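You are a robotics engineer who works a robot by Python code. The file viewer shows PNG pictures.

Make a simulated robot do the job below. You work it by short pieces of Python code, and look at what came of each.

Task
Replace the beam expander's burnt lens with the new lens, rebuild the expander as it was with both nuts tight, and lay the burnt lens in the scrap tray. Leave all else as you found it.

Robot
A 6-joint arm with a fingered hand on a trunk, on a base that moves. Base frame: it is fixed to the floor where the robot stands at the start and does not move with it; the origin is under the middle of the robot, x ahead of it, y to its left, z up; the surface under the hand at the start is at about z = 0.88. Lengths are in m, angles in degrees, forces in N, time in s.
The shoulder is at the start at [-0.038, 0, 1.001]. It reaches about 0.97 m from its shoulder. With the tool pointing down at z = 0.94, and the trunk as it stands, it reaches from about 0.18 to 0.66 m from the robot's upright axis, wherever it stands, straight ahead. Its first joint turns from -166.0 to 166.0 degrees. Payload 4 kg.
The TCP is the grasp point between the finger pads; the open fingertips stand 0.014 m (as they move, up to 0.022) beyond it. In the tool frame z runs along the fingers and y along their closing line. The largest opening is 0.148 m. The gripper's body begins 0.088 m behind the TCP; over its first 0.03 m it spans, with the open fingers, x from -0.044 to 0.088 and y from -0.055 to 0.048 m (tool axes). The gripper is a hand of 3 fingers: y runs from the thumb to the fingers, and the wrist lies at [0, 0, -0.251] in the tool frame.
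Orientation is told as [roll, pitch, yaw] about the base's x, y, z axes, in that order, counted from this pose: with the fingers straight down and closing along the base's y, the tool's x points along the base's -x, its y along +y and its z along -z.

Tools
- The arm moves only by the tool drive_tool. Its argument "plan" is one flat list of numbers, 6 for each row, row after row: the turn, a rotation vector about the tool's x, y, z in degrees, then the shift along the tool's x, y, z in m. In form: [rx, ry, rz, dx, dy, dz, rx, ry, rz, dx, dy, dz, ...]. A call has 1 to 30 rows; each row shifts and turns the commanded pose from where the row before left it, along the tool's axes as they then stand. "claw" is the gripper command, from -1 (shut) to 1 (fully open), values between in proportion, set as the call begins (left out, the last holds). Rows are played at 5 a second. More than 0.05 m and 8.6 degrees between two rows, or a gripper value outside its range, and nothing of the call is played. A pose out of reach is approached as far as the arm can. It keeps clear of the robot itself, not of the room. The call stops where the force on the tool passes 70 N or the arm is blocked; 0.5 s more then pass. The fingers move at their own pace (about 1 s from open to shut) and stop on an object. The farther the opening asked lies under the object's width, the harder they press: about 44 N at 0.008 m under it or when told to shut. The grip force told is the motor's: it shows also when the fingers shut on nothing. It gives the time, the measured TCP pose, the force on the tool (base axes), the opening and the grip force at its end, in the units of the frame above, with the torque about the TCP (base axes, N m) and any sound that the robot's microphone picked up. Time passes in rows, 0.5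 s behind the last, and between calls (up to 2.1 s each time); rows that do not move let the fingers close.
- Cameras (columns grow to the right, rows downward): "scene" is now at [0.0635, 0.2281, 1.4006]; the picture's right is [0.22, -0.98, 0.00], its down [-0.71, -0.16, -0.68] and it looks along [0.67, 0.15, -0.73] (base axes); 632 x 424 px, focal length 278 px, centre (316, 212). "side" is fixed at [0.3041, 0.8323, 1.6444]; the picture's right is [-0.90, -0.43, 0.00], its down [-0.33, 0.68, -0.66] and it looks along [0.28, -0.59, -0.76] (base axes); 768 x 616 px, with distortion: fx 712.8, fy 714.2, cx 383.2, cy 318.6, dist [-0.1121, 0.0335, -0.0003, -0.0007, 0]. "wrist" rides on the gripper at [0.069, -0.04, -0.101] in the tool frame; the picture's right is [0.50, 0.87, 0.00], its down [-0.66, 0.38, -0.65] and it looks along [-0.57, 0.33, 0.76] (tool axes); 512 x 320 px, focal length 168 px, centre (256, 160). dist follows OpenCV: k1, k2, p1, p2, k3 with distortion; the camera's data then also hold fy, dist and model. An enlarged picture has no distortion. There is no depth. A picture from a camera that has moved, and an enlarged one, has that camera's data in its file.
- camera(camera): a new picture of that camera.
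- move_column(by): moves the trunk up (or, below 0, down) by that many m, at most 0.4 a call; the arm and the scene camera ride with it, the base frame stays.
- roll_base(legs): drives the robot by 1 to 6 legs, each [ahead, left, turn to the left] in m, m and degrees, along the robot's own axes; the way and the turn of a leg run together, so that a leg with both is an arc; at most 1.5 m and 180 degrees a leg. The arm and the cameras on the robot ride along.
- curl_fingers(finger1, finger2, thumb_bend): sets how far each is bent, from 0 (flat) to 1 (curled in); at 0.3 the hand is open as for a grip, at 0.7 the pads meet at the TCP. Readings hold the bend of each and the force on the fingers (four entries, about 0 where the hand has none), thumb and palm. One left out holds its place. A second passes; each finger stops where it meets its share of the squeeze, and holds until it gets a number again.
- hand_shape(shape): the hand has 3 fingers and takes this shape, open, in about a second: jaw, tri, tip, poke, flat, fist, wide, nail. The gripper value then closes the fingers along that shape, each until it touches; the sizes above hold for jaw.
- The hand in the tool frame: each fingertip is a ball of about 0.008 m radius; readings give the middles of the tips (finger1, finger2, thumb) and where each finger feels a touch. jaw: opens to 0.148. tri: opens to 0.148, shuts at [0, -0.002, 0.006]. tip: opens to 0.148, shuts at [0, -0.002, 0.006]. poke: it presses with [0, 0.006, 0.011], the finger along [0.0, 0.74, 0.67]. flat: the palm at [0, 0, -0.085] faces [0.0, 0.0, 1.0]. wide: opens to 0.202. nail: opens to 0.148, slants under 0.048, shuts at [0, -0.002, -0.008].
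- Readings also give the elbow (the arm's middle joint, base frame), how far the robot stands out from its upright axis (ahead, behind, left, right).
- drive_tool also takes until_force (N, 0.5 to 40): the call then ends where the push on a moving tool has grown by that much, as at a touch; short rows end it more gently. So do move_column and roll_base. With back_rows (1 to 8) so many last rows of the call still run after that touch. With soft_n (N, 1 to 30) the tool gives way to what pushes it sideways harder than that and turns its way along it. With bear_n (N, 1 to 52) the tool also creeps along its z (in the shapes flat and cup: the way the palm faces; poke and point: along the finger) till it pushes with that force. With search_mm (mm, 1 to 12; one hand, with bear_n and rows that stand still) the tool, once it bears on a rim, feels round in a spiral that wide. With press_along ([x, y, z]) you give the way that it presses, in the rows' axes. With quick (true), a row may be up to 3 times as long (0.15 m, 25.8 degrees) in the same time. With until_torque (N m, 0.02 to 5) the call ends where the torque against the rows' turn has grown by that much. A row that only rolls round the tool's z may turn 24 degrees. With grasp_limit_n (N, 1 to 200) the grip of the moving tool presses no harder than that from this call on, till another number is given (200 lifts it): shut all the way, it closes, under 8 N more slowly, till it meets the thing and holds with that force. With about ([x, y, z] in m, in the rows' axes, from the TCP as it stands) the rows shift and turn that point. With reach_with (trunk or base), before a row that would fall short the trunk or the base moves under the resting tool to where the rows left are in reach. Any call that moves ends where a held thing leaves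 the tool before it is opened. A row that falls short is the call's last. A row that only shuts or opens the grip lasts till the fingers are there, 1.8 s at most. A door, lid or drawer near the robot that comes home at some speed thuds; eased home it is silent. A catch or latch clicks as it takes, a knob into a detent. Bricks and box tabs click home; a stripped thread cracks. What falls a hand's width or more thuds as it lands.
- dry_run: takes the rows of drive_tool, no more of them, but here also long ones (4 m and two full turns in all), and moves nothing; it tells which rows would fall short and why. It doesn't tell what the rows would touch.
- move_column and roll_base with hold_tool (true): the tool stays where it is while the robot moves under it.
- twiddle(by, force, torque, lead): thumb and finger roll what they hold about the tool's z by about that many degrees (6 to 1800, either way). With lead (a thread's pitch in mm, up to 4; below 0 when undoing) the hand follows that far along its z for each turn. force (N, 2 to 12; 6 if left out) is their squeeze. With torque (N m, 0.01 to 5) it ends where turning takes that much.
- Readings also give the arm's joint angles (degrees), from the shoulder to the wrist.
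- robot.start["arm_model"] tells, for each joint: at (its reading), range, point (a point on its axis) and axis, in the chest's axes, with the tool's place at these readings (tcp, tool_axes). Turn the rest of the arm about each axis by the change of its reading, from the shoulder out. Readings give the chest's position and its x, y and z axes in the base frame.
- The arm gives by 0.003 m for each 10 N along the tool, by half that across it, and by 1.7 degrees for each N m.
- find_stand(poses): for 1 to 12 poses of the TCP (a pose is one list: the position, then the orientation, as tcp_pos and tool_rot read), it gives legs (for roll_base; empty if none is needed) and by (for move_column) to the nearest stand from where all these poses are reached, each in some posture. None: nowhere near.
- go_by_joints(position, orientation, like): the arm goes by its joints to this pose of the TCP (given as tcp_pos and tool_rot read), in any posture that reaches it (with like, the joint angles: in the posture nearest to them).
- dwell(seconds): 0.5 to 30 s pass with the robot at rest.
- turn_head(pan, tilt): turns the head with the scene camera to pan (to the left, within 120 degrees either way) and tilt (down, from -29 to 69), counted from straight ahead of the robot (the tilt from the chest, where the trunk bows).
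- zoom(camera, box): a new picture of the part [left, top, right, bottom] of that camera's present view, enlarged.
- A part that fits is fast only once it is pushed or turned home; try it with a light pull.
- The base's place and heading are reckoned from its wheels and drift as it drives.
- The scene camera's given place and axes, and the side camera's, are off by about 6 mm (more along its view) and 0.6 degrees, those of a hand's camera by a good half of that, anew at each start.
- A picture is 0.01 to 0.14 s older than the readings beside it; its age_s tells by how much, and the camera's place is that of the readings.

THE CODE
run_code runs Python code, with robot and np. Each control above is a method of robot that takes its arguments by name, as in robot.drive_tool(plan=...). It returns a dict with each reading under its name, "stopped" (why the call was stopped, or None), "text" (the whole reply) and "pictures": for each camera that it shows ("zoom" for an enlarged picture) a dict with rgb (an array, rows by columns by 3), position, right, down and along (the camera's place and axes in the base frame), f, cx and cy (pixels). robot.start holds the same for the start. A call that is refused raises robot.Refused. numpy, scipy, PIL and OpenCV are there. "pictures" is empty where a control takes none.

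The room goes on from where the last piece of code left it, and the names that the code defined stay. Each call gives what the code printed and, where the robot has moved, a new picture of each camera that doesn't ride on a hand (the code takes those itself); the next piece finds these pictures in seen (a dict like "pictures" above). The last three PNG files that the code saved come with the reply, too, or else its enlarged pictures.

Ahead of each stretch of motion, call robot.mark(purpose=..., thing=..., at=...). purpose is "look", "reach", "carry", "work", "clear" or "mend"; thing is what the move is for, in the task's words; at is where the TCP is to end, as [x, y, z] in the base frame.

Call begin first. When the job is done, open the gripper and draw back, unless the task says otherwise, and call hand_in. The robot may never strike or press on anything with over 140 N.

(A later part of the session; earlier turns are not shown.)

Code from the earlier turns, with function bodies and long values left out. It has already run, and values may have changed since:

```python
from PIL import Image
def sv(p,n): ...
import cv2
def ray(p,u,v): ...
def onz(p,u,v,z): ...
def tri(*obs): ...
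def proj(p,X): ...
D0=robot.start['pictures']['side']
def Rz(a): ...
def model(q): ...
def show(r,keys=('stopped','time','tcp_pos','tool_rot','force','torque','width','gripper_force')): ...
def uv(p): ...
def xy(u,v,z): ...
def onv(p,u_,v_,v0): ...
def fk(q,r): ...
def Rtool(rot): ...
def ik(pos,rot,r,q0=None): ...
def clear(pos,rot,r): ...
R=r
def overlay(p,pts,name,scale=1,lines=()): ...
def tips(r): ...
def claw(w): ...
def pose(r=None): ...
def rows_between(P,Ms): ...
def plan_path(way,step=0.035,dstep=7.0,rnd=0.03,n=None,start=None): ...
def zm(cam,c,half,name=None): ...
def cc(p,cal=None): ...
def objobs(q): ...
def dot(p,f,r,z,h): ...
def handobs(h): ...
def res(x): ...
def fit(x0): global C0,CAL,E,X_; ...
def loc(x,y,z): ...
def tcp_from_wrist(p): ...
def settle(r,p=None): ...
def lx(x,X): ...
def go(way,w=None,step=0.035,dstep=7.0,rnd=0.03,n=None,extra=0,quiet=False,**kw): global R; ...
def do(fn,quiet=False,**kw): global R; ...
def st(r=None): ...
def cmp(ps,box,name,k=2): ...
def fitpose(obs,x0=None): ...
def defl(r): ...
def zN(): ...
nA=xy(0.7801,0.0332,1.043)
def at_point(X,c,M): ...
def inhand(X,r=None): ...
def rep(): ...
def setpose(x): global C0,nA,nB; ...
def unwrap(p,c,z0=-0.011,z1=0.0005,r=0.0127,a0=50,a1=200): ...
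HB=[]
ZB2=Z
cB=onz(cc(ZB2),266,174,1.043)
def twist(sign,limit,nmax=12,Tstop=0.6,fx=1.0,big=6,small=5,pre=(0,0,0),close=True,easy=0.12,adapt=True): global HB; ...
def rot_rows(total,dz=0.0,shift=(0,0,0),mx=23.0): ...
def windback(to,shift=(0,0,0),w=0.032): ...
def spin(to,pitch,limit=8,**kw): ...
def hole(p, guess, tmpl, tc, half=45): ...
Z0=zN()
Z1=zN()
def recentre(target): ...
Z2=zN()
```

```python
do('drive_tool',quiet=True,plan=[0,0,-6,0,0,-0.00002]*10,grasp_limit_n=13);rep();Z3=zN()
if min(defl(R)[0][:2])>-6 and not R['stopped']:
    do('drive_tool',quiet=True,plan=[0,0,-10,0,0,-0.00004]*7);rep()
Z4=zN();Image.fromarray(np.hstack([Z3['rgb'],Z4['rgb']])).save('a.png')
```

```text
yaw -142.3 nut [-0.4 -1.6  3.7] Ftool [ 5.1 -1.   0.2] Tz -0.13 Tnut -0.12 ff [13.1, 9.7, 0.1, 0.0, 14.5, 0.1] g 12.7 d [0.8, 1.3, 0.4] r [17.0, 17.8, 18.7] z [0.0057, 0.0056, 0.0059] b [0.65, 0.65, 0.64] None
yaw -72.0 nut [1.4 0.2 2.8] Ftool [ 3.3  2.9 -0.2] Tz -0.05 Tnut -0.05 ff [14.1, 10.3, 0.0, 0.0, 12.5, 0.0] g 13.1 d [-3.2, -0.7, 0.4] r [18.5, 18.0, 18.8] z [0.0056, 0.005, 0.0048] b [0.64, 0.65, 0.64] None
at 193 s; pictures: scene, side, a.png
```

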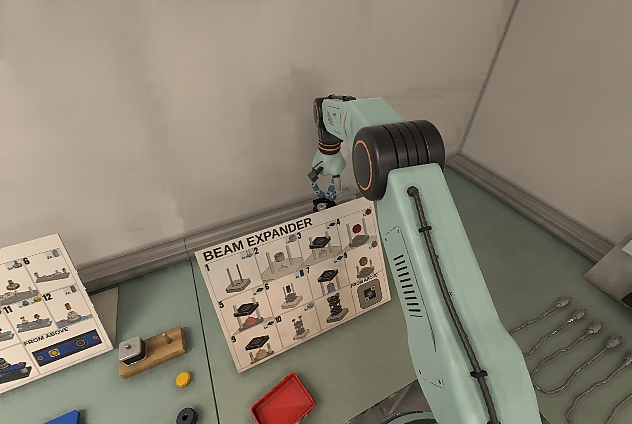

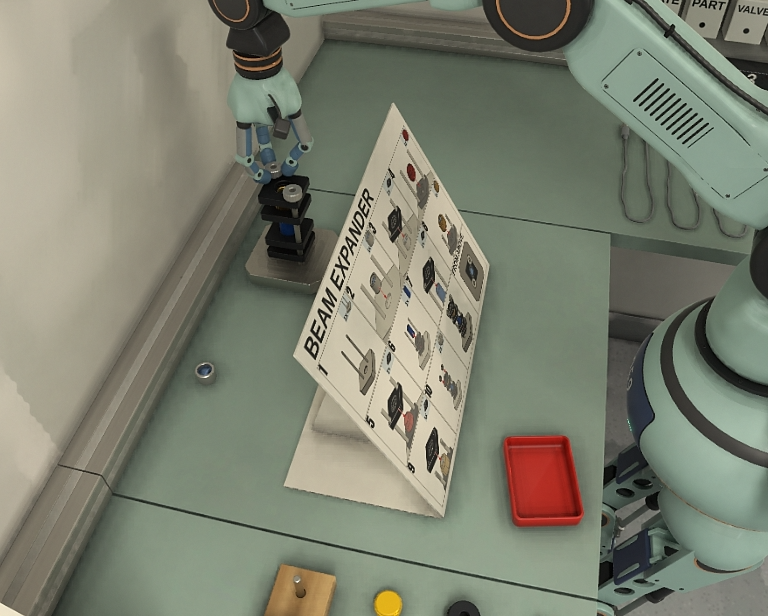

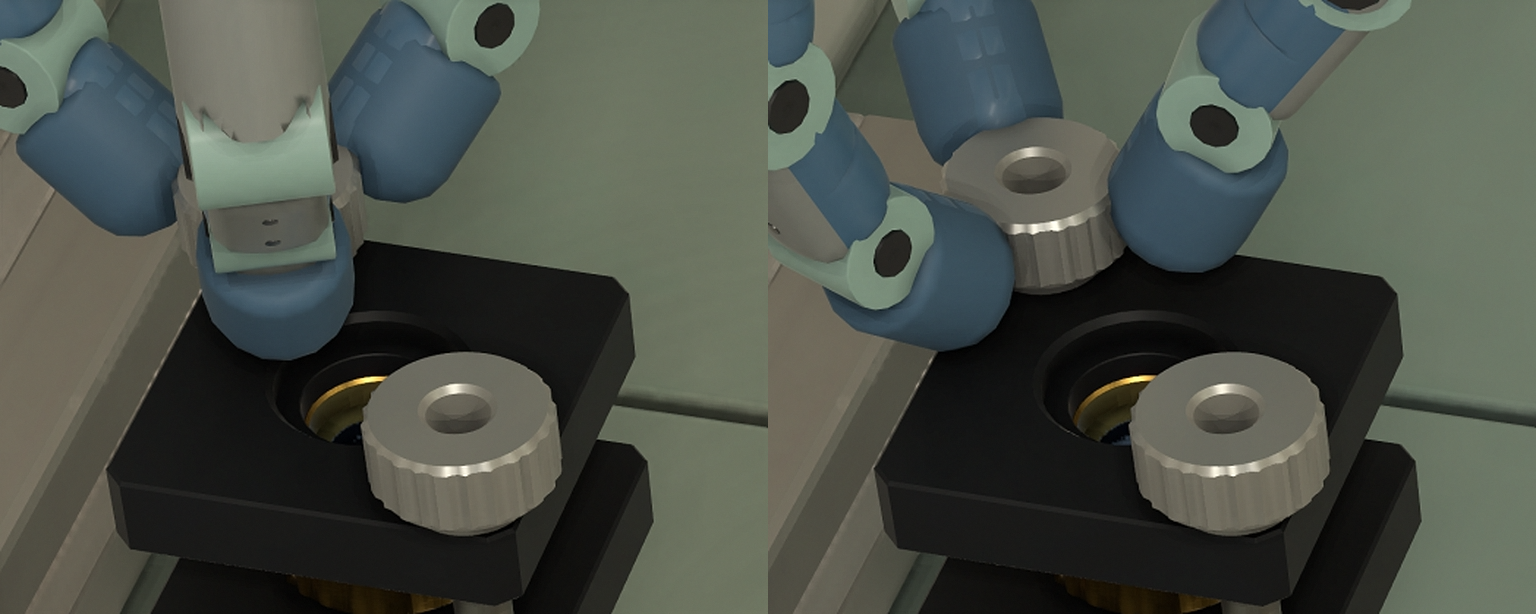

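```python
PITCH=1.25e-3
def ramp_rows(total,vmax=18,v0=2,acc=1.3,dz=0.0,maxrows=26):
    v=[];x=v0
    while sum(v)<abs(total)-vmax*0.6: v.append(min(x,vmax));x*=acc
    v+=[vmax*0.5];v=np.array(v)*abs(total)/sum(v)
    out=[]
    for a in v: out+=[0,0,float(np.sign(total)*a),0,0,float(dz*a/abs(total))]
    return out
a=-165-R['joint angles'][6]
do('drive_tool',quiet=True,plan=ramp_rows(a,vmax=16,v0=6,dz=PITCH*a/360));rep()
Z5=zN()
def nutz(p,px,xy0):
    o,d=ray(cc(p),*px);t=((np.array(xy0[:2])-o[:2])@d[:2])/(d[:2]@d[:2]);return o[2]+t*d[2]
h,sc=hole(Z5,(266,165),ZB2,(266,174),half=36);print(h,sc,nutz(Z5,h,cB))
windback(165);rep()
do('drive_tool',quiet=True,plan=[0.0]*18,claw=claw(0.012),grasp_limit_n=14);rep()
a=-165-R['joint angles'][6];pl=ramp_rows(a,vmax=20,v0=2.5,acc=1.25,dz=PITCH*a/360);print(len(pl)/6)
do('drive_tool',quiet=True,plan=pl);rep()
Z6=zN();h,sc=hole(Z6,(266,160),ZB2,(266,174),half=36);print(h,sc,nutz(Z6,h,cB))
Image.fromarray(np.hstack([Z5['rgb'],Z6['rgb']])).save('a.png')
```

```text
yaw 75.9 nut [0.6 1.  3. ] Ftool [-0.6  3.1 -0.1] Tz -0.04 Tnut -0.04 ff [13.2, 11.3, 0.0, 0.0, 11.1, 0.1] g 13.4 d [0.7, -0.3, 0.4] r [16.5, 19.7, 18.8] z [0.0057, 0.0061, 0.0048] b [0.65, 0.64, 0.64] None
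(265, 167) 0.97 1.044165550702532
yaw 105.4 nut [-2.1  0.4  3.6] Ftool [ 0.2 -0.1  0.4] Tz 0.01 Tnut 0.01 ff [0.0, 0.0, 0.1, 0.1, 0.1, 0.0] g 0.1 d [-0.5, -0.1, -0.6] r [24.1, 24.5, 23.6] z [0.0058, 0.0065, 0.0048] b [0.61, 0.61, 0.61] None
yaw 105.6 nut [-0.3  0.   2.8] Ftool [-0.3  0.2 -0.2] Tz -0.03 Tnut -0.03 ff [6.3, 8.0, 0.0, 0.0, 6.0, 0.1] g 10.0 d [-0.7, -0.2, 0.4] r [16.2, 18.9, 18.9] z [0.004, 0.0045, 0.0038] b [0.66, 0.64, 0.63] None
23.0
yaw 75.9 nut [-1.2 -0.5  3.1] Ftool [-0.5  2.8  0.6] Tz -0.02 Tnut -0.02 ff [10.0, 12.3, 0.1, 0.1, 9.9, 0.0] g 13.8 d [1.2, -0.2, -0.7] r [16.7, 18.9, 18.5] z [0.0037, 0.0045, 0.004] b [0.66, 0.64, 0.63] None
(264, 160) 0.97 1.04532900815697
at 207 s; pictures: scene, side, a.png
```

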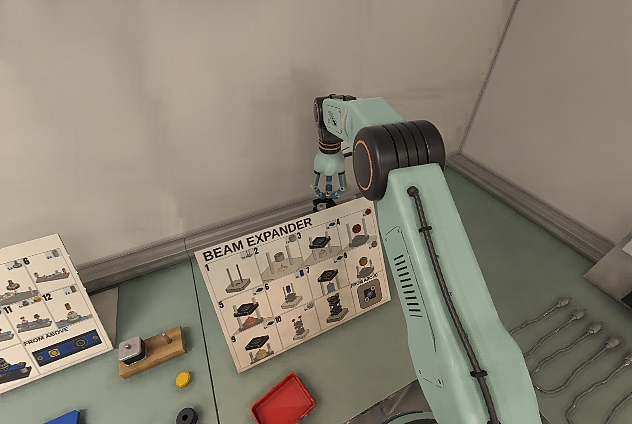

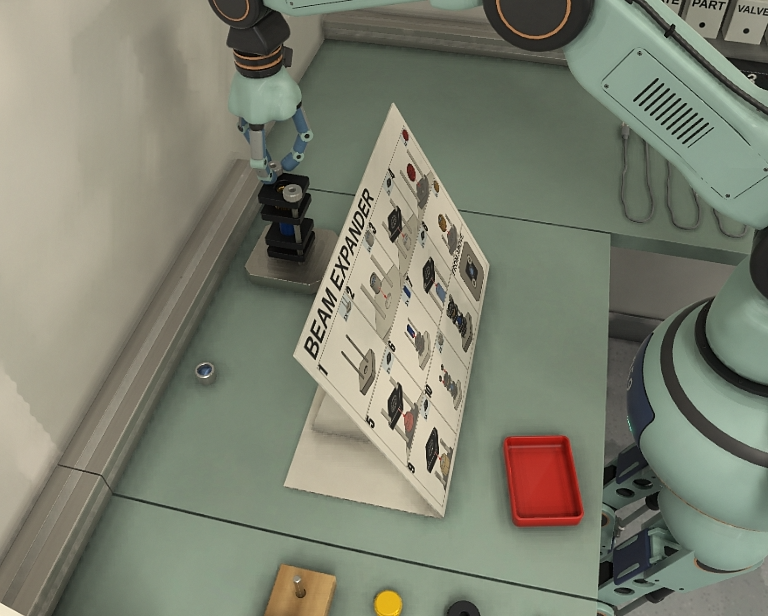

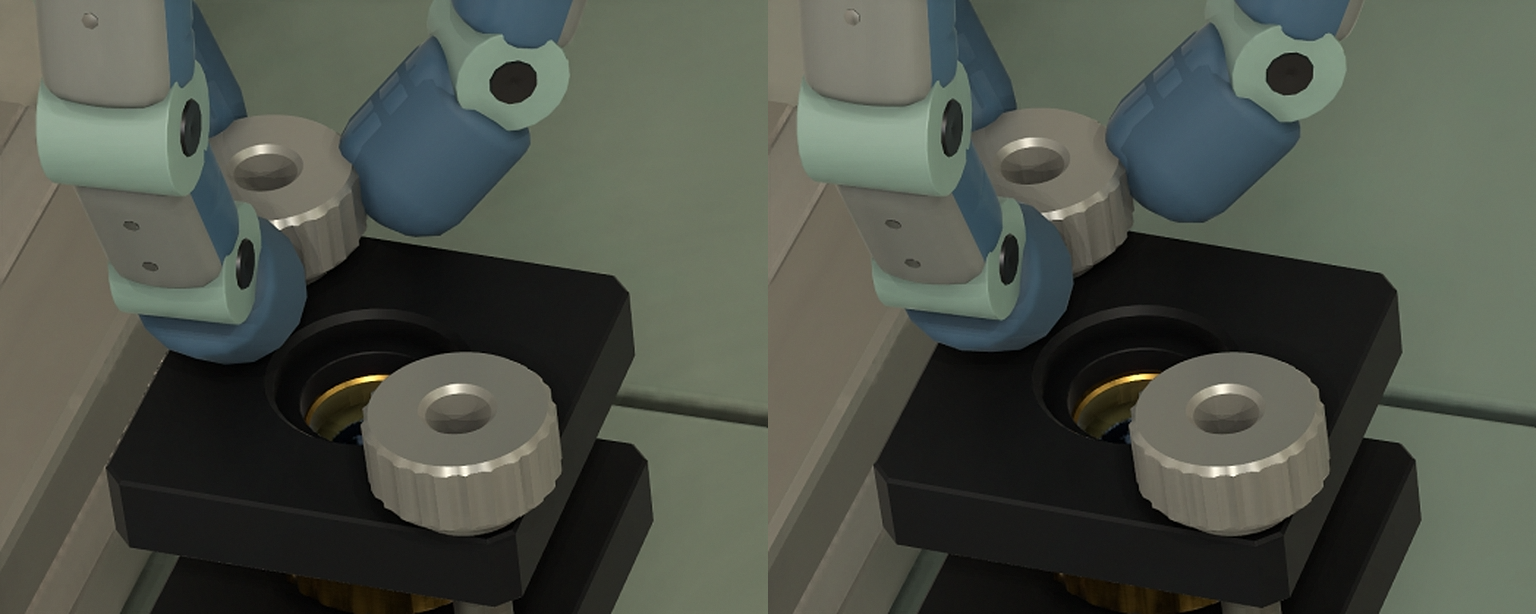

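```python
def zT():
    p=robot.zoom(camera='side',box=[250,140,320,200])['pictures']['zoom'];p['cam']='side';return p
def nut_height(p,c,zg,tm,tc):
    g=proj(cc(p),np.r_[c[:2],zg])[0];h,sc=hole(p,g,tm,tc,half=36);return nutz(p,h,c),sc,np.array(h)-g
def stroke(sign,c,zg,tm,tc,limit=10,shift=(0,0,0),**kw):
    windback(-sign*165,shift=shift)
    a=sign*165-R['joint angles'][6]
    do('drive_tool',quiet=True,plan=[0.0]*24+ramp_rows(a,vmax=22,v0=4,acc=1.4,dz=PITCH*a/360),claw=claw(0.012),grasp_limit_n=limit,**kw);rep()
    Z=zT();z,sc,e=nut_height(Z,c,zg,tm,tc);print('   nut top',round(z,4),sc,e.round(0),'tcp z',R['tcp_pos'][2].round(4));return z,Z
zB=1.0453
for k in range(4):
    z,Z=stroke(-1,cB,zB+0.00115,ZB2,(266,174))
    ok=abs(z-zB-0.00115)<0.0005 and not R['stopped'];zB=z
    if not ok: break
sv(Z,'a.png')
```

```text
yaw 75.9 nut [-0.4  0.2  5.4] Ftool [0.5 3.1 1.6] Tz -0.02 Tnut -0.02 ff [7.1, 7.0, 0.1, 0.1, 6.6, 0.0] g 10.3 d [0.3, 0.4, 0.5] r [16.9, 20.7, 18.4] z [0.0039, 0.0057, 0.0042] b [0.66, 0.64, 0.63] None
   nut top 1.0464 0.97 [1. 0.] tcp z 1.0484
yaw 76.1 nut [-0.5 -0.2  7.6] Ftool [ 0.6  2.7 -0.4] Tz -0.03 Tnut -0.03 ff [6.5, 5.4, 0.0, 0.0, 5.5, 0.1] g 10.2 d [0.4, 1.8, 0.1] r [15.9, 21.1, 18.3] z [0.0049, 0.0059, 0.0044] b [0.67, 0.64, 0.63] None
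   nut top 1.0474 0.96 [0. 1.] tcp z 1.0505
yaw 75.7 nut [-1.2  0.2  8.9] Ftool [ 1.5  1.6 -1.5] Tz -0.04 Tnut -0.04 ff [8.1, 6.8, 0.0, 0.0, 6.3, 0.0] g 9.9 d [0.6, 1.3, -0.1] r [15.0, 20.5, 18.3] z [0.0039, 0.0057, 0.0035] b [0.67, 0.64, 0.63] None
   nut top 1.0482 0.92 [-2.  3.] tcp z 1.0518
yaw 76.0 nut [ 1.3  0.2 12.4] Ftool [-1.9  2.4 -4.7] Tz 0.01 Tnut 0.01 ff [3.2, 3.8, 0.1, 0.0, 1.6, 0.0] g 5.0 d [-0.3, -1.2, -0.7] r [14.7, 17.0, 17.3] z [0.0035, 0.004, 0.0036] b [0.67, 0.66, 0.63] None
   nut top 1.048 0.6 [6. 8.] tcp z 1.0554
at 245 s; pictures: scene, side, a.png
```

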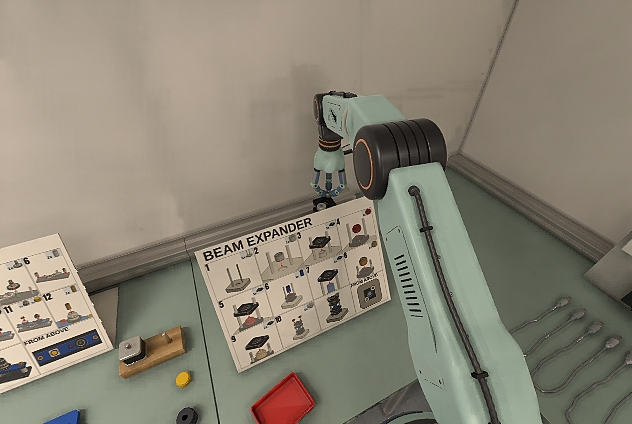

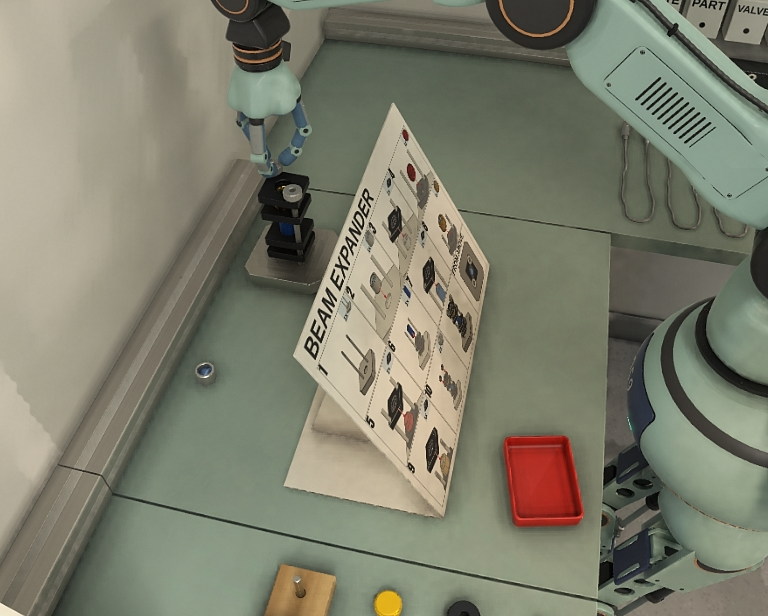

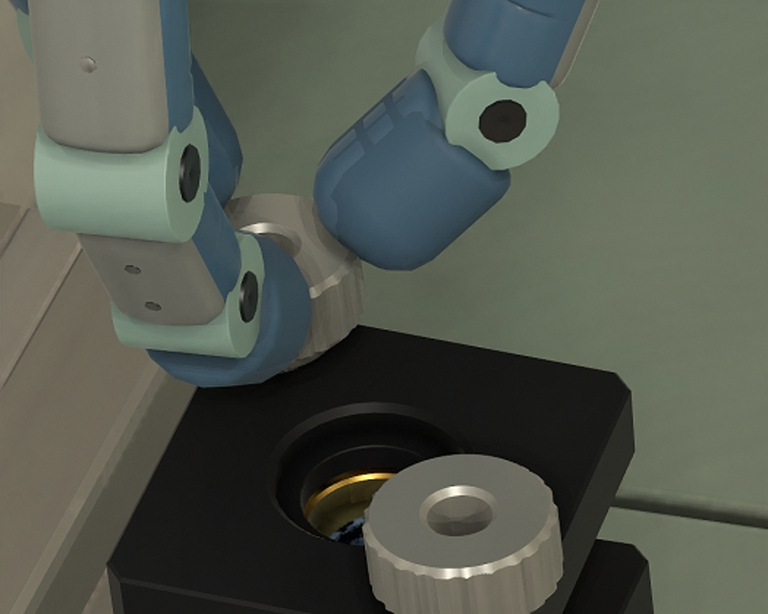

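```python
windback(165,shift=(0,0,-0.002));rep();print(uv(R['tcp_pos']))
Wm=zm('wrist',(252,150),64,'b.png');sv(zT(),'a.png')
print(uv(onz(cc(Wm),255,166,1.049)))
```

```text
yaw 105.3 nut [-1.  -0.9  8.9] Ftool [0.8 0.4 0.8] Tz -0.02 Tnut -0.02 ff [0.1, 0.1, 0.1, 0.0, 0.0, 0.0] g 0.1 d [-0.2, 0.2, 1.1] r [24.5, 24.8, 23.5] z [0.0051, 0.0059, 0.0066] b [0.61, 0.61, 0.61] None
[ 0.8199 -0.006   1.0518]
[ 0.819  -0.0055  1.049 ]
at 251 s; pictures: scene, side, b.png, a.png
```

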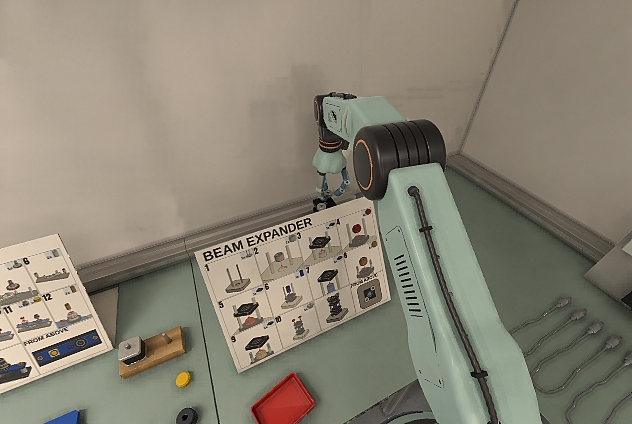

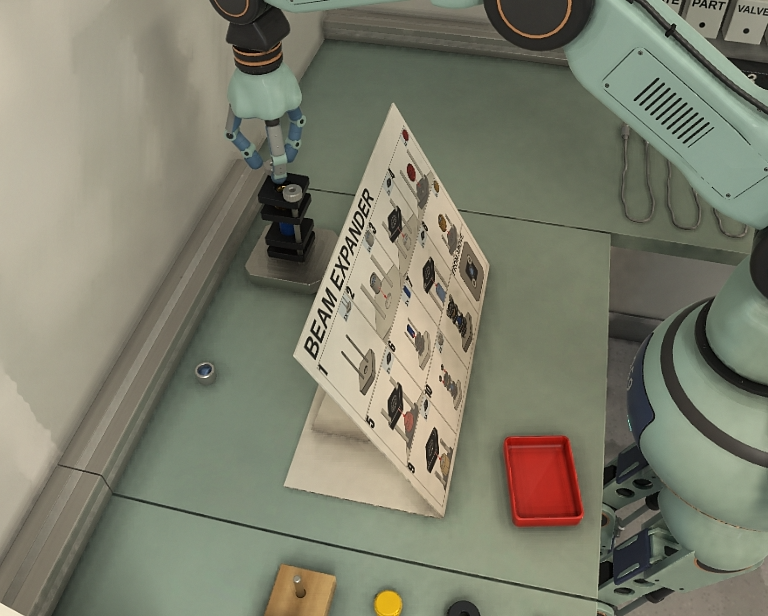

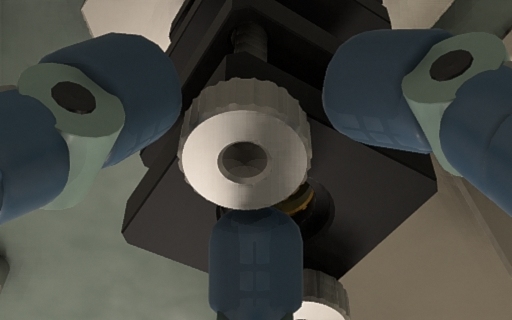

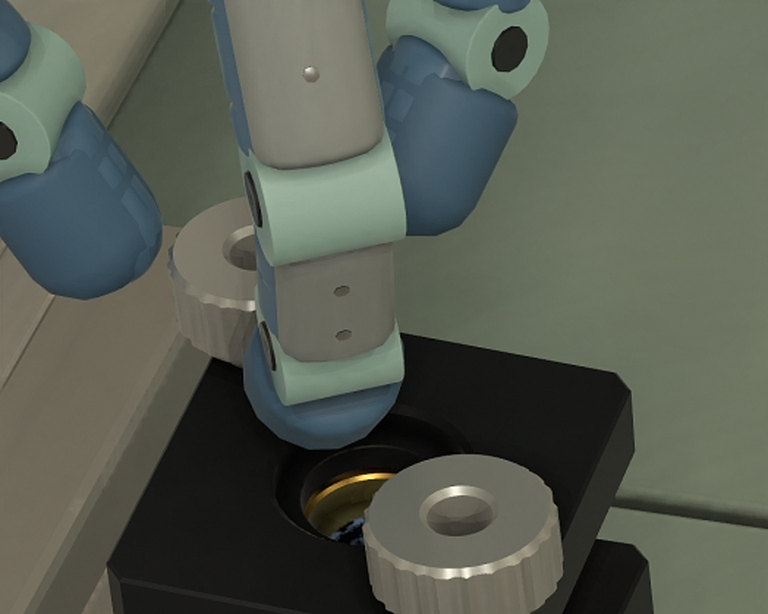

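```python
Z=zT();print(nutz(Z,(260,249),cB),uv(onz(cc(Wm),244,162,1.0483)),inhand(onz(cc(Wm),244,162,1.0483)))
tgt=onz(cc(Wm),244,162,1.0483)
P,M=pose();s_=M.T@(np.r_[tgt[:2],1.0485]-P)
do('drive_tool',quiet=True,plan=[0,0,0,*(s_/2)]*2)
do('drive_tool',quiet=True,plan=[0.0]*24,claw=claw(0.012),grasp_limit_n=10);rep()
do('drive_tool',quiet=True,plan=[0,0,-8,0,0,-0.001]*4,until_force=3);rep();st()
sv(zT(),'a.png')
```

```text
1.0475006737558896 [ 0.821  -0.0047  1.0483] [-0.0013 -0.0011  0.0035]
yaw 105.5 nut [0.5 2.4 6. ] Ftool [-0.2  0.2 -0.1] Tz 0.0 Tnut 0.0 ff [6.1, 6.8, 0.0, 0.1, 5.8, 0.0] g 7.3 d [-0.7, 1.2, -0.2] r [18.3, 18.5, 19.8] z [0.0064, 0.0056, 0.0056] b [0.65, 0.64, 0.64] None
yaw 137.2 nut [-1.2  1.2 10.2] Ftool [-0.9  0.6  0.4] Tz 0.01 Tnut 0.01 ff [6.2, 6.6, 0.1, 0.1, 6.0, 0.1] g 7.0 d [-0.7, 1.2, -0.2] r [18.3, 18.5, 19.8] z [0.0064, 0.0056, 0.0056] b [0.65, 0.64, 0.64] None
stop None | t 254.3 | uvz [ 0.8224 -0.0052  1.0532] rot [ -0.    0.3 137.2] F [-1.1, 0.2, -0.4] T [-0.03, 0.01, 0.01] w 0.0214 g 7.0 ff [6.2, 6.6, 0.1, 0.1, 6.0, 0.1] bend [0.65, 0.64, 0.64] tips [[0.0162, 0.0086, 0.0064], [-0.0166, 0.0082, 0.0056], [-0.0002, -0.0198, 0.0056]] J [12.1, 48.2, 0.0, 54.4, 0.7, 73.1, 133.6] chest [0.1443 0.1314 1.1687]
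   > touch: [[0.0103, 0.0072, 0.0059], [-0.011, 0.0069, 0.0057], [0.0003, -0.0136, 0.0062]]
at 254 s; pictures: scene, side, a.png
```

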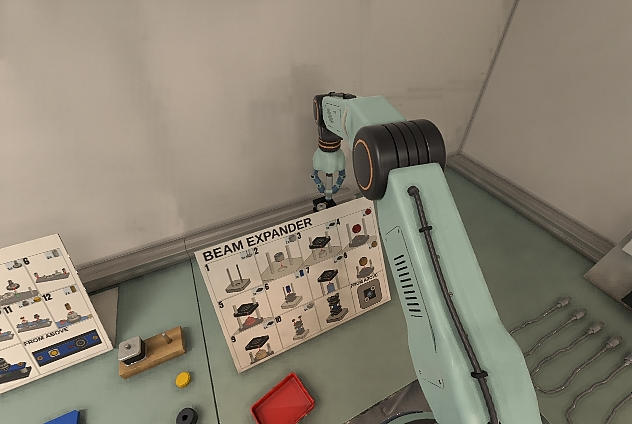

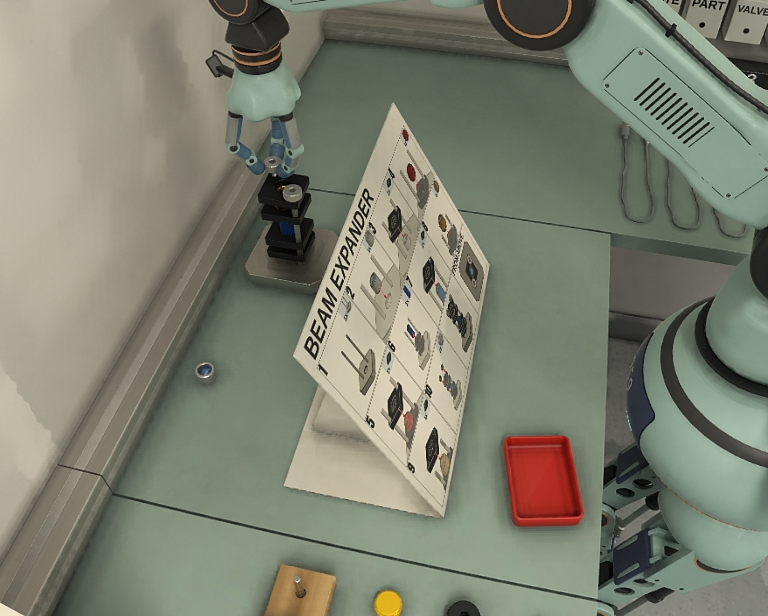

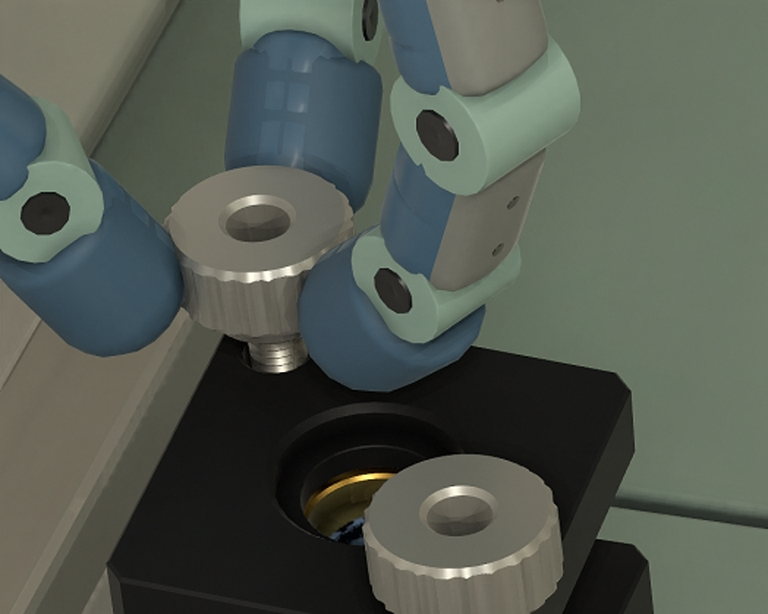

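```python
PNB=xy(0.805,0.33,0.0)
robot.mark(purpose='carry',thing='far nut',at=[float(PNB[0]),float(PNB[1]),0.901])
P,M=pose();MN=Rtool([0,0,137])
for X in (np.r_[PNB[:2],0.9],xy(0.805,0.39,0.9)): print(clear(X,[0,0,137],R))
go([(P+[0,0,0.025],MN),(xy(0.815,0.12,1.08),MN),(np.r_[PNB[:2],0.96],MN),(np.r_[PNB[:2],0.914],MN)],step=0.035,rnd=0.02)
ZR=zN();sv(ZR,'a.png')
go([(np.r_[PNB[:2],0.892],MN)],step=0.004,until_force=2.5)
Zp=zm('side',proj(cc(D0),R['tcp_pos'])[0],50,'b.png')
```

```text
(array([-17.4,  58.6,   0. ,  60.1,  -1.5,  57.4, 164.2]), np.float64(0.0), np.float64(0.086))
(array([-22.2,  62.8,  -0. ,  51.4,  -1.8,  62. , 169.1]), np.float64(0.0), np.float64(0.077))
stop None | t 258.1 | uvz [0.8028 0.3299 0.9123] rot [  0.4  -0.1 137.3] F [-0.9, 0.3, -0.1] T [0.0, -0.02, 0.0] w 0.0215 g 6.9 ff [6.7, 6.6, 0.0, 0.0, 5.8, 0.0] bend [0.65, 0.64, 0.64] tips [[0.0162, 0.0086, 0.0064], [-0.017, 0.01, 0.0058], [-0.0002, -0.0183, 0.0066]] J [-17.4, 57.5, 0.0, 60.1, -1.5, 58.7, 163.9] chest [0.1444 0.1314 1.1687]
   > touch: [[0.0114, 0.0069, 0.0061], [-0.0111, 0.0069, 0.0059], [0.0001, -0.0129, 0.0054]]
stop stopped in row 8: the force on the tool changed by as much as was asked; the commanded pose now lies on the row's line, as far along as the tool got | t 260.2 | uvz [0.806  0.3285 0.8959] rot [ -0.2   0.1 136.9] F [-0.2, 0.8, 0.6] T [0.01, -0.03, 0.0] w 0.0217 g 7.7 ff [7.8, 8.7, 0.0, 0.1, 7.2, 0.1] bend [0.65, 0.64, 0.64] tips [[0.0149, 0.0089, 0.0063], [-0.017, 0.01, 0.0058], [-0.0001, -0.0182, 0.0051]] J [-17.3, 58.9, 0.0, 60.2, -1.4, 56.7, 164.2] chest [0.1441 0.1313 1.1687]
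   > touch: [[0.0094, 0.007, 0.0059], [-0.0118, 0.0071, 0.0064], [-0.0004, -0.0115, 0.0051]]
   > stopped in row 8: the force on the tool changed by as much as was asked; the commanded pose now lies on the row's line, as far along as the tool got
at 260 s; pictures: scene, side, a.png, b.png
```

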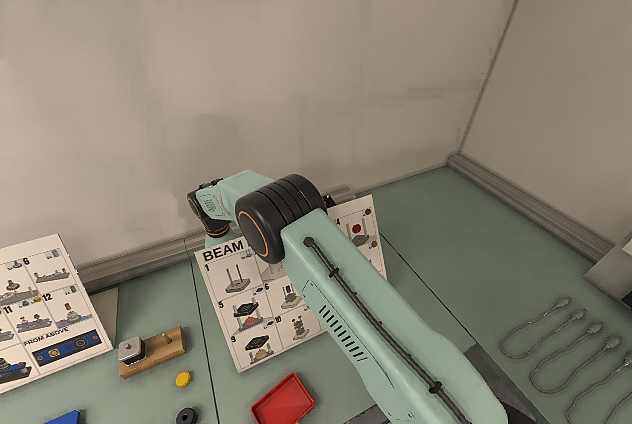

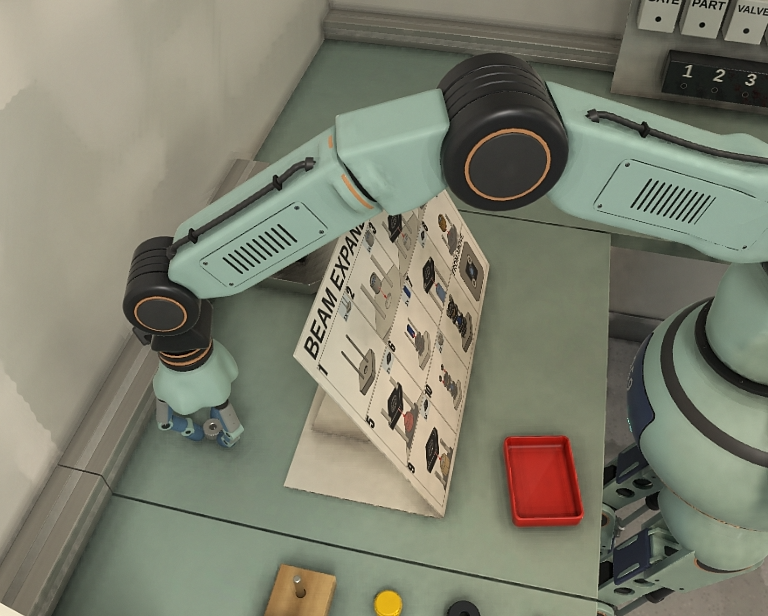

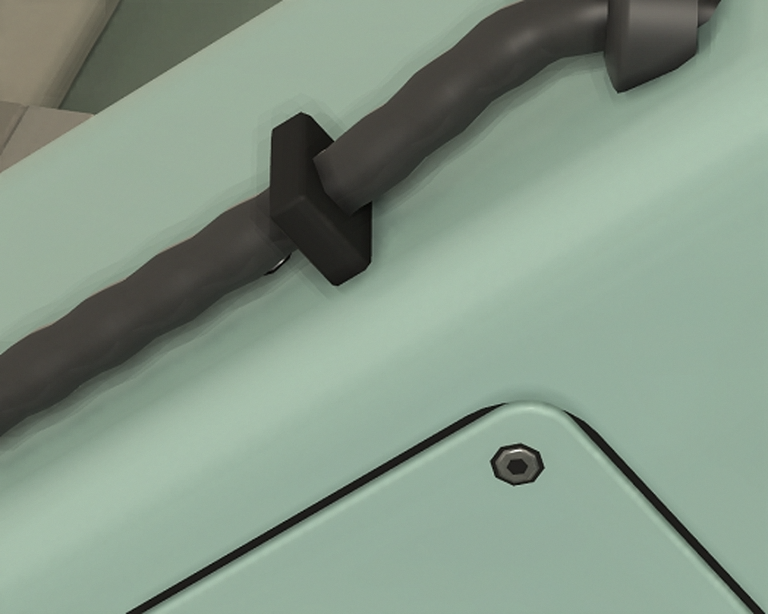

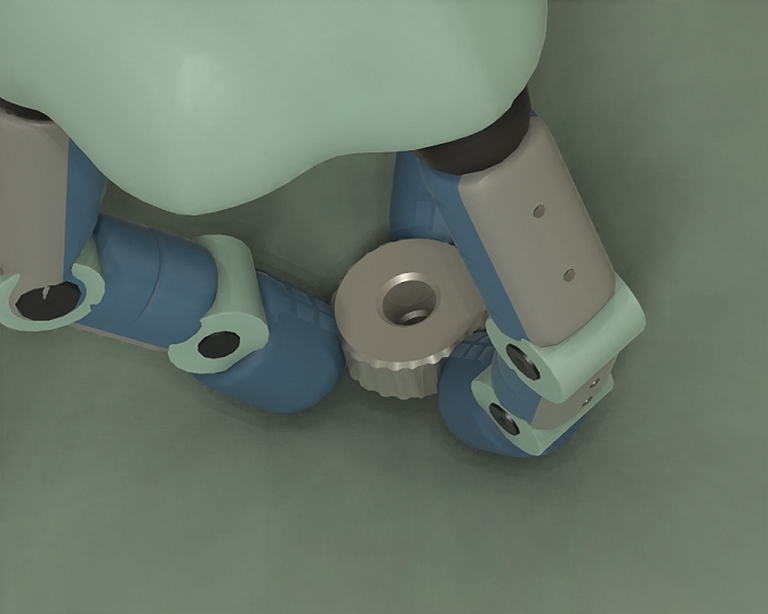

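```python
PNB=R['tcp_pos'].copy()
robot.mark(purpose='clear',thing='far nut',at=[float(PNB[0]),float(PNB[1]),0.94])
do('drive_tool',quiet=True,plan=[0.0]*6,claw=claw(0.036))
WnB=zm('wrist',(252,150),64)
robot.mark(purpose='reach',thing='near nut',at=[float(nA[0]),float(nA[1]),1.044])
P,M=pose()
go([(P+[0,0,0.05],MN),(xy(0.79,0.14,1.085),MN),(np.r_[nA[:2],1.085],MN),(np.r_[nA[:2],1.062],MN)],rnd=0.02)
NUT=nA
ZR=zN();sv(ZR,'a.png');Wm=zm('wrist',(240,120),90,'b.png');print(proj(cc(Wm),nA))
ZnB=zm('side',proj(cc(D0),PNB)[0],40,'c.png')
```

```text
stop None | t 265.1 | uvz [0.7783 0.0381 1.0626] rot [ -0.2  -0.1 137. ] F [-1.0, 0.1, 1.0] T [-0.02, -0.02, 0.02] w 0.0369 g 0.0 ff [0.0, 0.0, 0.1, 0.1, 0.0, 0.1] bend [0.6, 0.6, 0.6] tips [[0.023, 0.013, 0.0057], [-0.0213, 0.0127, 0.0062], [-0.0004, -0.0258, 0.005]] J [9.1, 38.1, 0.0, 71.8, 0.9, 65.8, 136.7] chest [0.1443 0.1314 1.1687]
[[289.9281 207.257 ]]
at 265 s; pictures: scene, side, a.png, b.png, c.png
```

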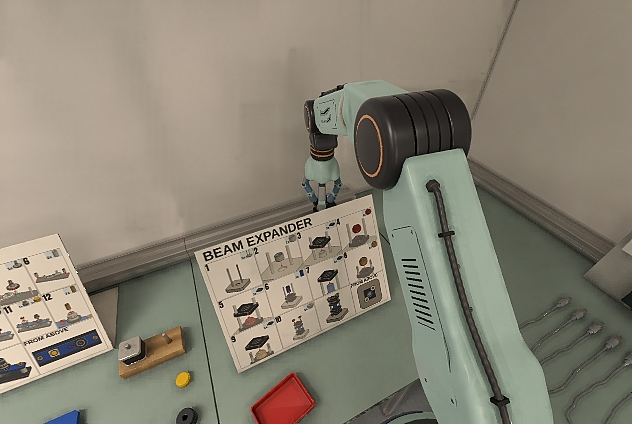

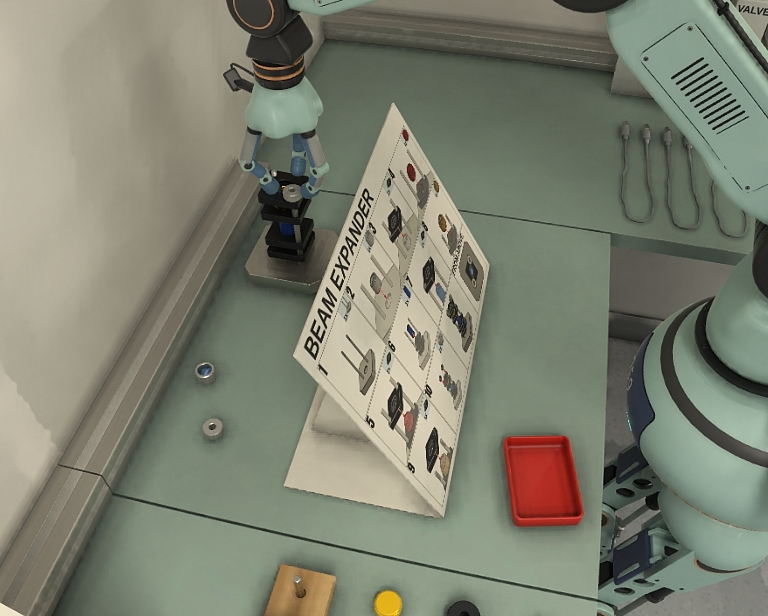

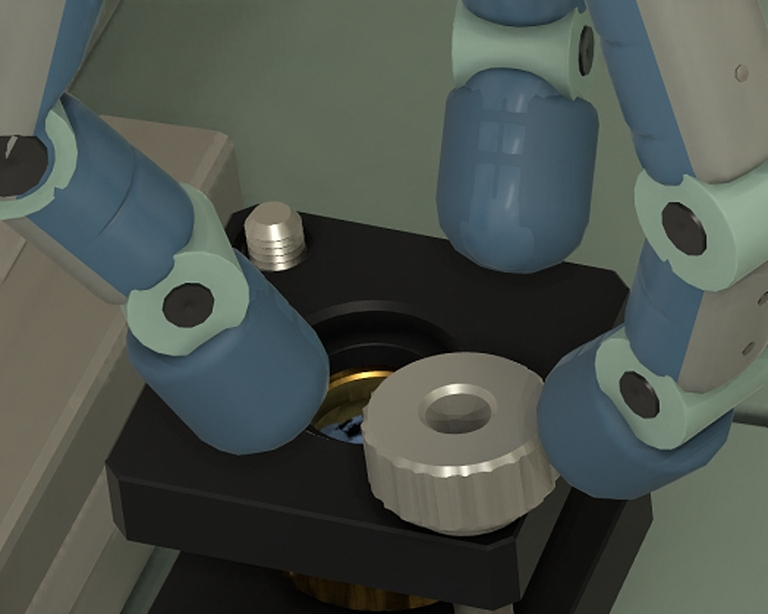

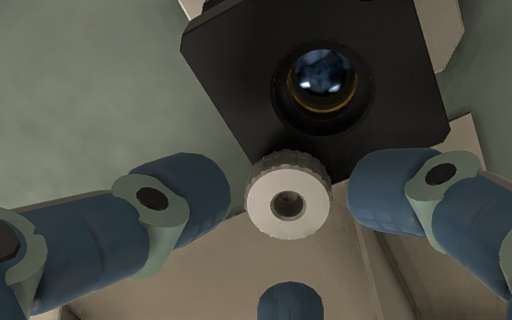

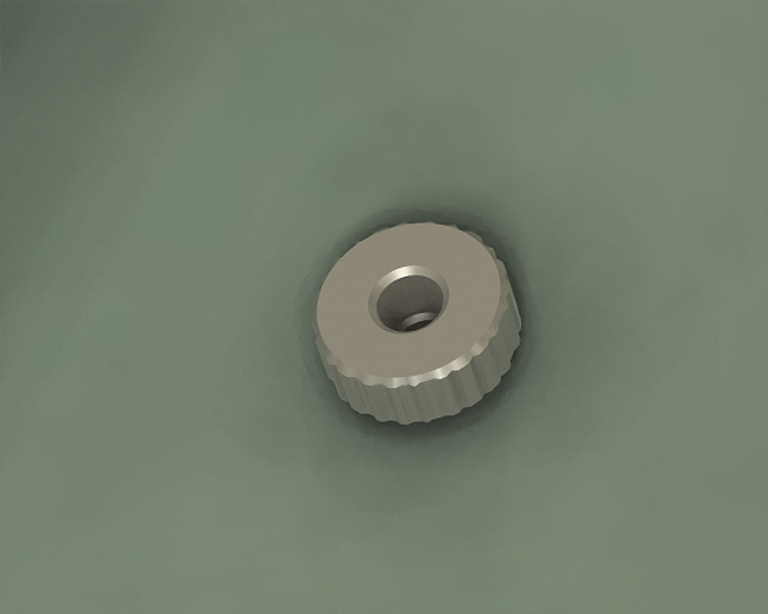

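```python
cA=onz(cc(ZR),456,408,1.043)
print('rod top z',nutz(ZR,(271,214),cB),'nutB parked',uv(onz(cc(ZnB),409,299,0.8963)),uv(PNB))
tg=onz(cc(Wm),288,205,1.043);print(uv(tg),uv(nA));nA=(tg+nA)/2;NUT=nA
go([(np.r_[nA[:2],1.0443],Rtool([0,0,125]))],n=4,quiet=True);rep()
robot.mark(purpose='work',thing='near nut',at=[float(nA[0]),float(nA[1]),1.0443])
twist(-1,24,nmax=5,Tstop=0.3,adapt=False)
Image.fromarray(np.vstack([unwrap(p,cA)[20:130] for p in HB])).save('a.png')
```

```text
rod top z 1.036313704761525 nutB parked [0.8039 0.327  0.8963] [0.806  0.3285 0.8959]
[0.7804 0.0374 1.043 ] [0.7794 0.0373 1.043 ]
yaw 125.0 nut [-0.1 -1.  -0.4] Ftool [ 0.8 -0.2 -0.5] Tz 0.02 Tnut 0.02 ff [0.5, 0.1, 0.0, 0.0, 0.0, 0.0] g 0.1 d [-0.2, -0.3, -0.4] r [26.4, 24.8, 25.8] z [0.0057, 0.0062, 0.005] b [0.6, 0.6, 0.6] None
yaw 125.1 nut [ 1.3 -2.3  0.5] Ftool [ 0.4 -0.1 -0.2] Tz 0.0 Tnut 0.0 ff [12.8, 13.8, 0.1, 0.1, 13.4, 0.1] g 16.6 d [-0.4, -0.3, 0.4] r [17.5, 18.4, 18.8] z [0.0056, 0.004, 0.0045] b [0.66, 0.65, 0.63] None
yaw 131.1 nut [ 0.1 -0.4 -0.4] Ftool [-1.   2.   0.9] Tz -0.04 Tnut -0.04 ff [12.4, 14.0, 0.0, 0.1, 13.4, 0.1] g 20.3 d [1.3, 1.0, 0.4] r [17.0, 17.4, 18.8] z [0.005, 0.0046, 0.0045] b [0.66, 0.65, 0.63] None
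yaw 136.7 nut [ 1.4  0.4 -0.4] Ftool [0.6 0.4 2.9] Tz -0.15 Tnut -0.15 ff [17.9, 18.9, 0.1, 0.0, 20.3, 0.0] g 24.1 d [2.7, 3.2, 0.2] r [17.1, 18.0, 17.8] z [0.004, 0.005, 0.004] b [0.66, 0.65, 0.63] None
yaw 142.7 nut [ 0.9 -0.3 -1.6] Ftool [1.8 1.3 0.2] Tz -0.2 Tnut -0.2 ff [20.2, 19.9, 0.0, 0.0, 21.1, 0.0] g 23.8 d [2.8, 3.9, 0.2] r [17.4, 18.0, 17.8] z [0.0049, 0.0043, 0.004] b [0.66, 0.65, 0.63] None
yaw 148.3 nut [ 0.3 -0.8 -0. ] Ftool [ 1.9 -0.3 -0.5] Tz -0.29 Tnut -0.29 ff [20.0, 21.3, 0.0, 0.0, 20.0, 0.0] g 23.7 d [-0.3, 3.3, 0.2] r [16.7, 18.4, 17.8] z [0.0039, 0.0053, 0.004] b [0.66, 0.65, 0.63] None
yaw 155.1 nut [ 3.   1.8 -0.6] Ftool [-6.4 -1.9  0.2] Tz -0.03 Tnut -0.02 ff [19.8, 16.5, 0.0, 0.0, 18.6, 0.0] g 24.3 d [-7.3, -3.6, -0.2] r [18.9, 17.3, 17.1] z [0.004, 0.0036, 0.0036] b [0.65, 0.66, 0.63] None
at 272 s; pictures: scene, side, a.png
```

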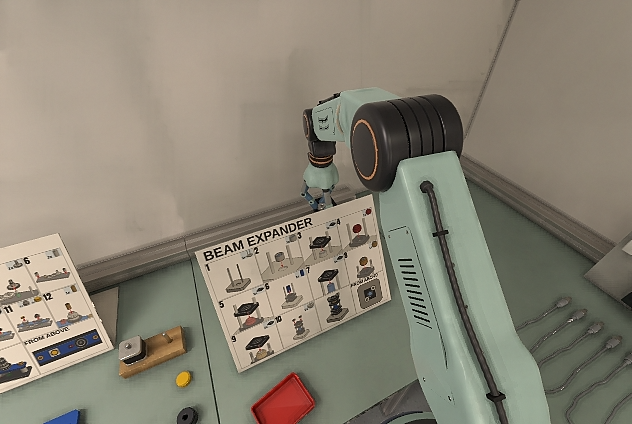

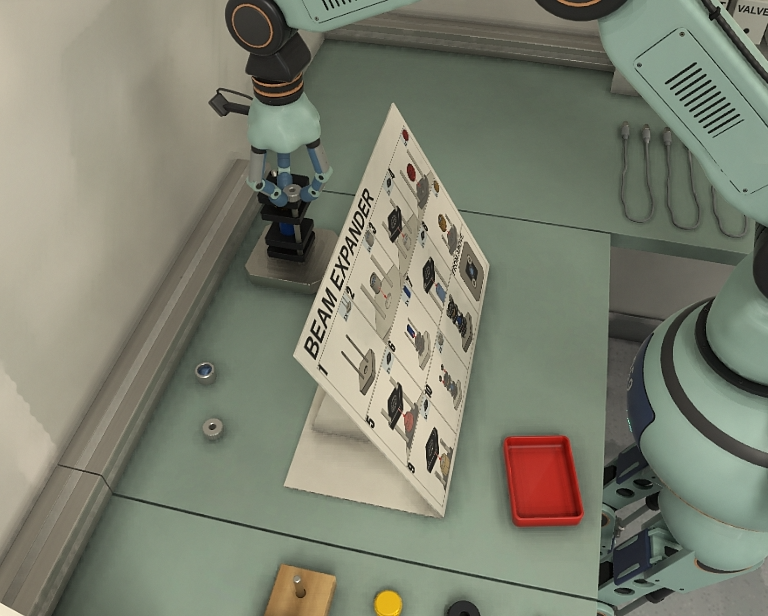

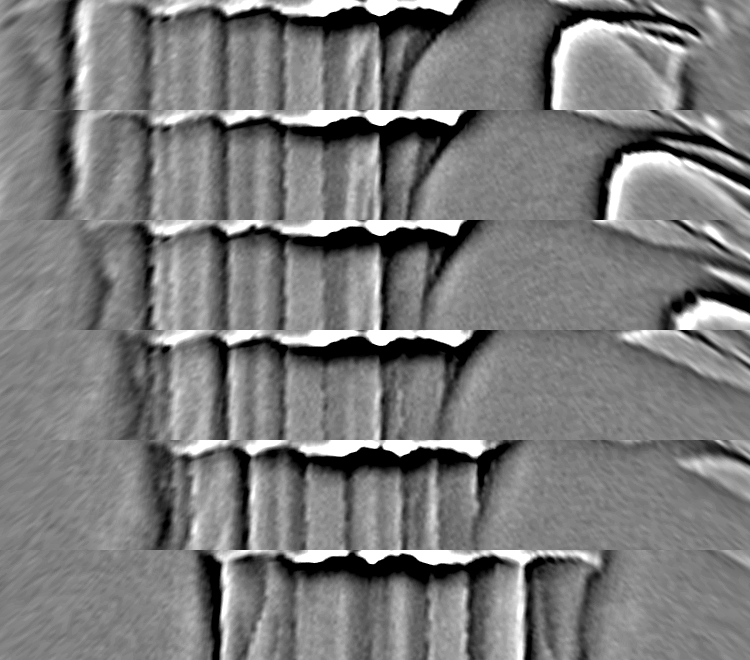

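```python
do('drive_tool',quiet=True,plan=[0.0]*18,claw=claw(0.033));rep()
P,M=pose();s_=M.T@(np.r_[nA[:2],1.0440]-P);print(s_)
do('drive_tool',quiet=True,plan=[0,0,0,*s_]+[0.0]*18,claw=claw(0.012),grasp_limit_n=12);rep()
a=-165-R['joint angles'][6]
do('drive_tool',quiet=True,plan=ramp_rows(a,vmax=20,v0=2.5,acc=1.3,dz=PITCH*a/360));rep()
Z=zT();z,sc,e=nut_height(Z,cA,1.044,ZR,(456,408));print(z,sc,e,R['tcp_pos'][2]);sv(Z,'a.png');zA=z
```

```text
yaw 155.3 nut [-1.1  5.1  0.4] Ftool [ 7.  -3.3 -2. ] Tz 0.05 Tnut 0.02 ff [4.1, 0.1, 0.1, 0.0, 9.0, 0.0] g 0.0 d [11.3, 15.3, -0.2] r [23.1, 17.1, 11.6] z [0.0025, -0.0037, -0.0014] b [0.65, 0.72, 0.63] None
[-0.0011  0.0051 -0.0007]
yaw 155.2 nut [ 2.6 -3.1  2.9] Ftool [-0.8 -1.7 -0.3] Tz 0.03 Tnut 0.02 ff [5.5, 6.3, 0.0, 0.0, 9.0, 0.0] g 8.9 d [0.2, 0.4, -0.9] r [17.9, 16.6, 21.3] z [0.0034, 0.0053, 0.0054] b [0.66, 0.66, 0.62] None
yaw 79.0 nut [ 0.7 -4.3  3.7] Ftool [-9.7  1.  -0.9] Tz -0.04 Tnut -0.08 ff [9.3, 9.9, 0.1, 0.1, 10.5, 0.0] g 12.1 d [0.2, 1.0, -0.3] r [17.9, 16.6, 18.7] z [0.0034, 0.0055, 0.0052] b [0.65, 0.66, 0.63] None
1.0432293398654906 0.94 [19.1158  2.9979] 1.04669886672
at 281 s; pictures: scene, side, a.png
```

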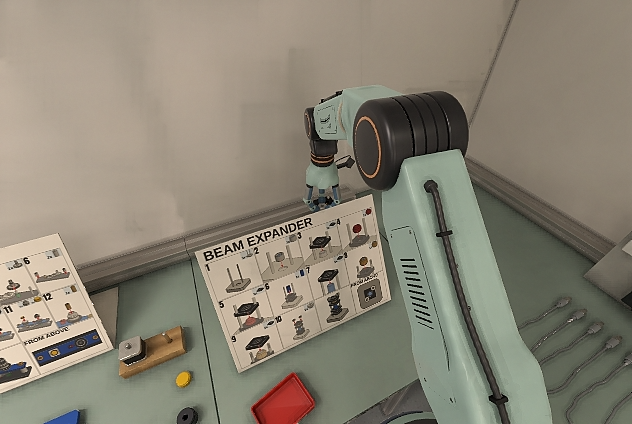

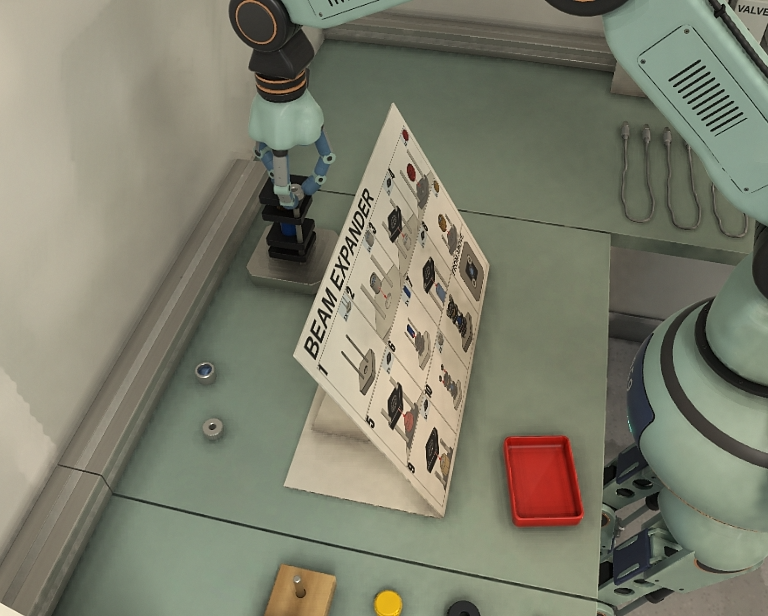

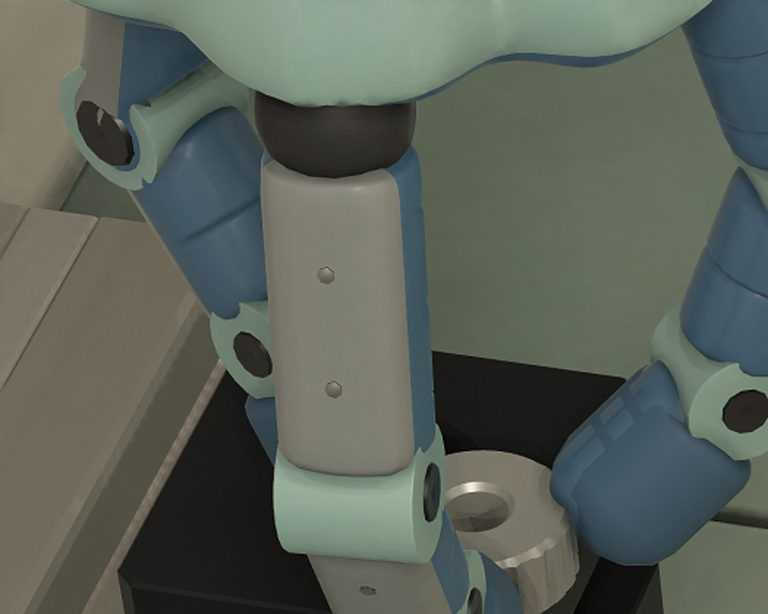

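```python
robot.mark(purpose='mend',thing='near nut, hand off centre',at=[float(nA[0]),float(nA[1]),1.045])
do('drive_tool',quiet=True,plan=[0.0]*24,claw=claw(0.04));rep();print(uv(R['tcp_pos']))
Z=zN();sv(Z,'a.png');Wm=zm('wrist',(252,150),64,'b.png');Dh8=zm('side',(290,245),60,'c.png')
```

```text
yaw 78.8 nut [ 1.4 -3.9  2.7] Ftool [-0.1  0.1 -0.2] Tz -0.02 Tnut -0.02 ff [0.1, 0.1, 0.1, 0.1, 0.0, 0.1] g 0.0 d [-0.0, 0.5, -0.5] r [27.2, 27.4, 28.1] z [0.0065, 0.0055, 0.0057] b [0.59, 0.59, 0.59] None
[0.7769 0.0402 1.0456]
at 284 s; pictures: scene, side, a.png, b.png, c.png
```

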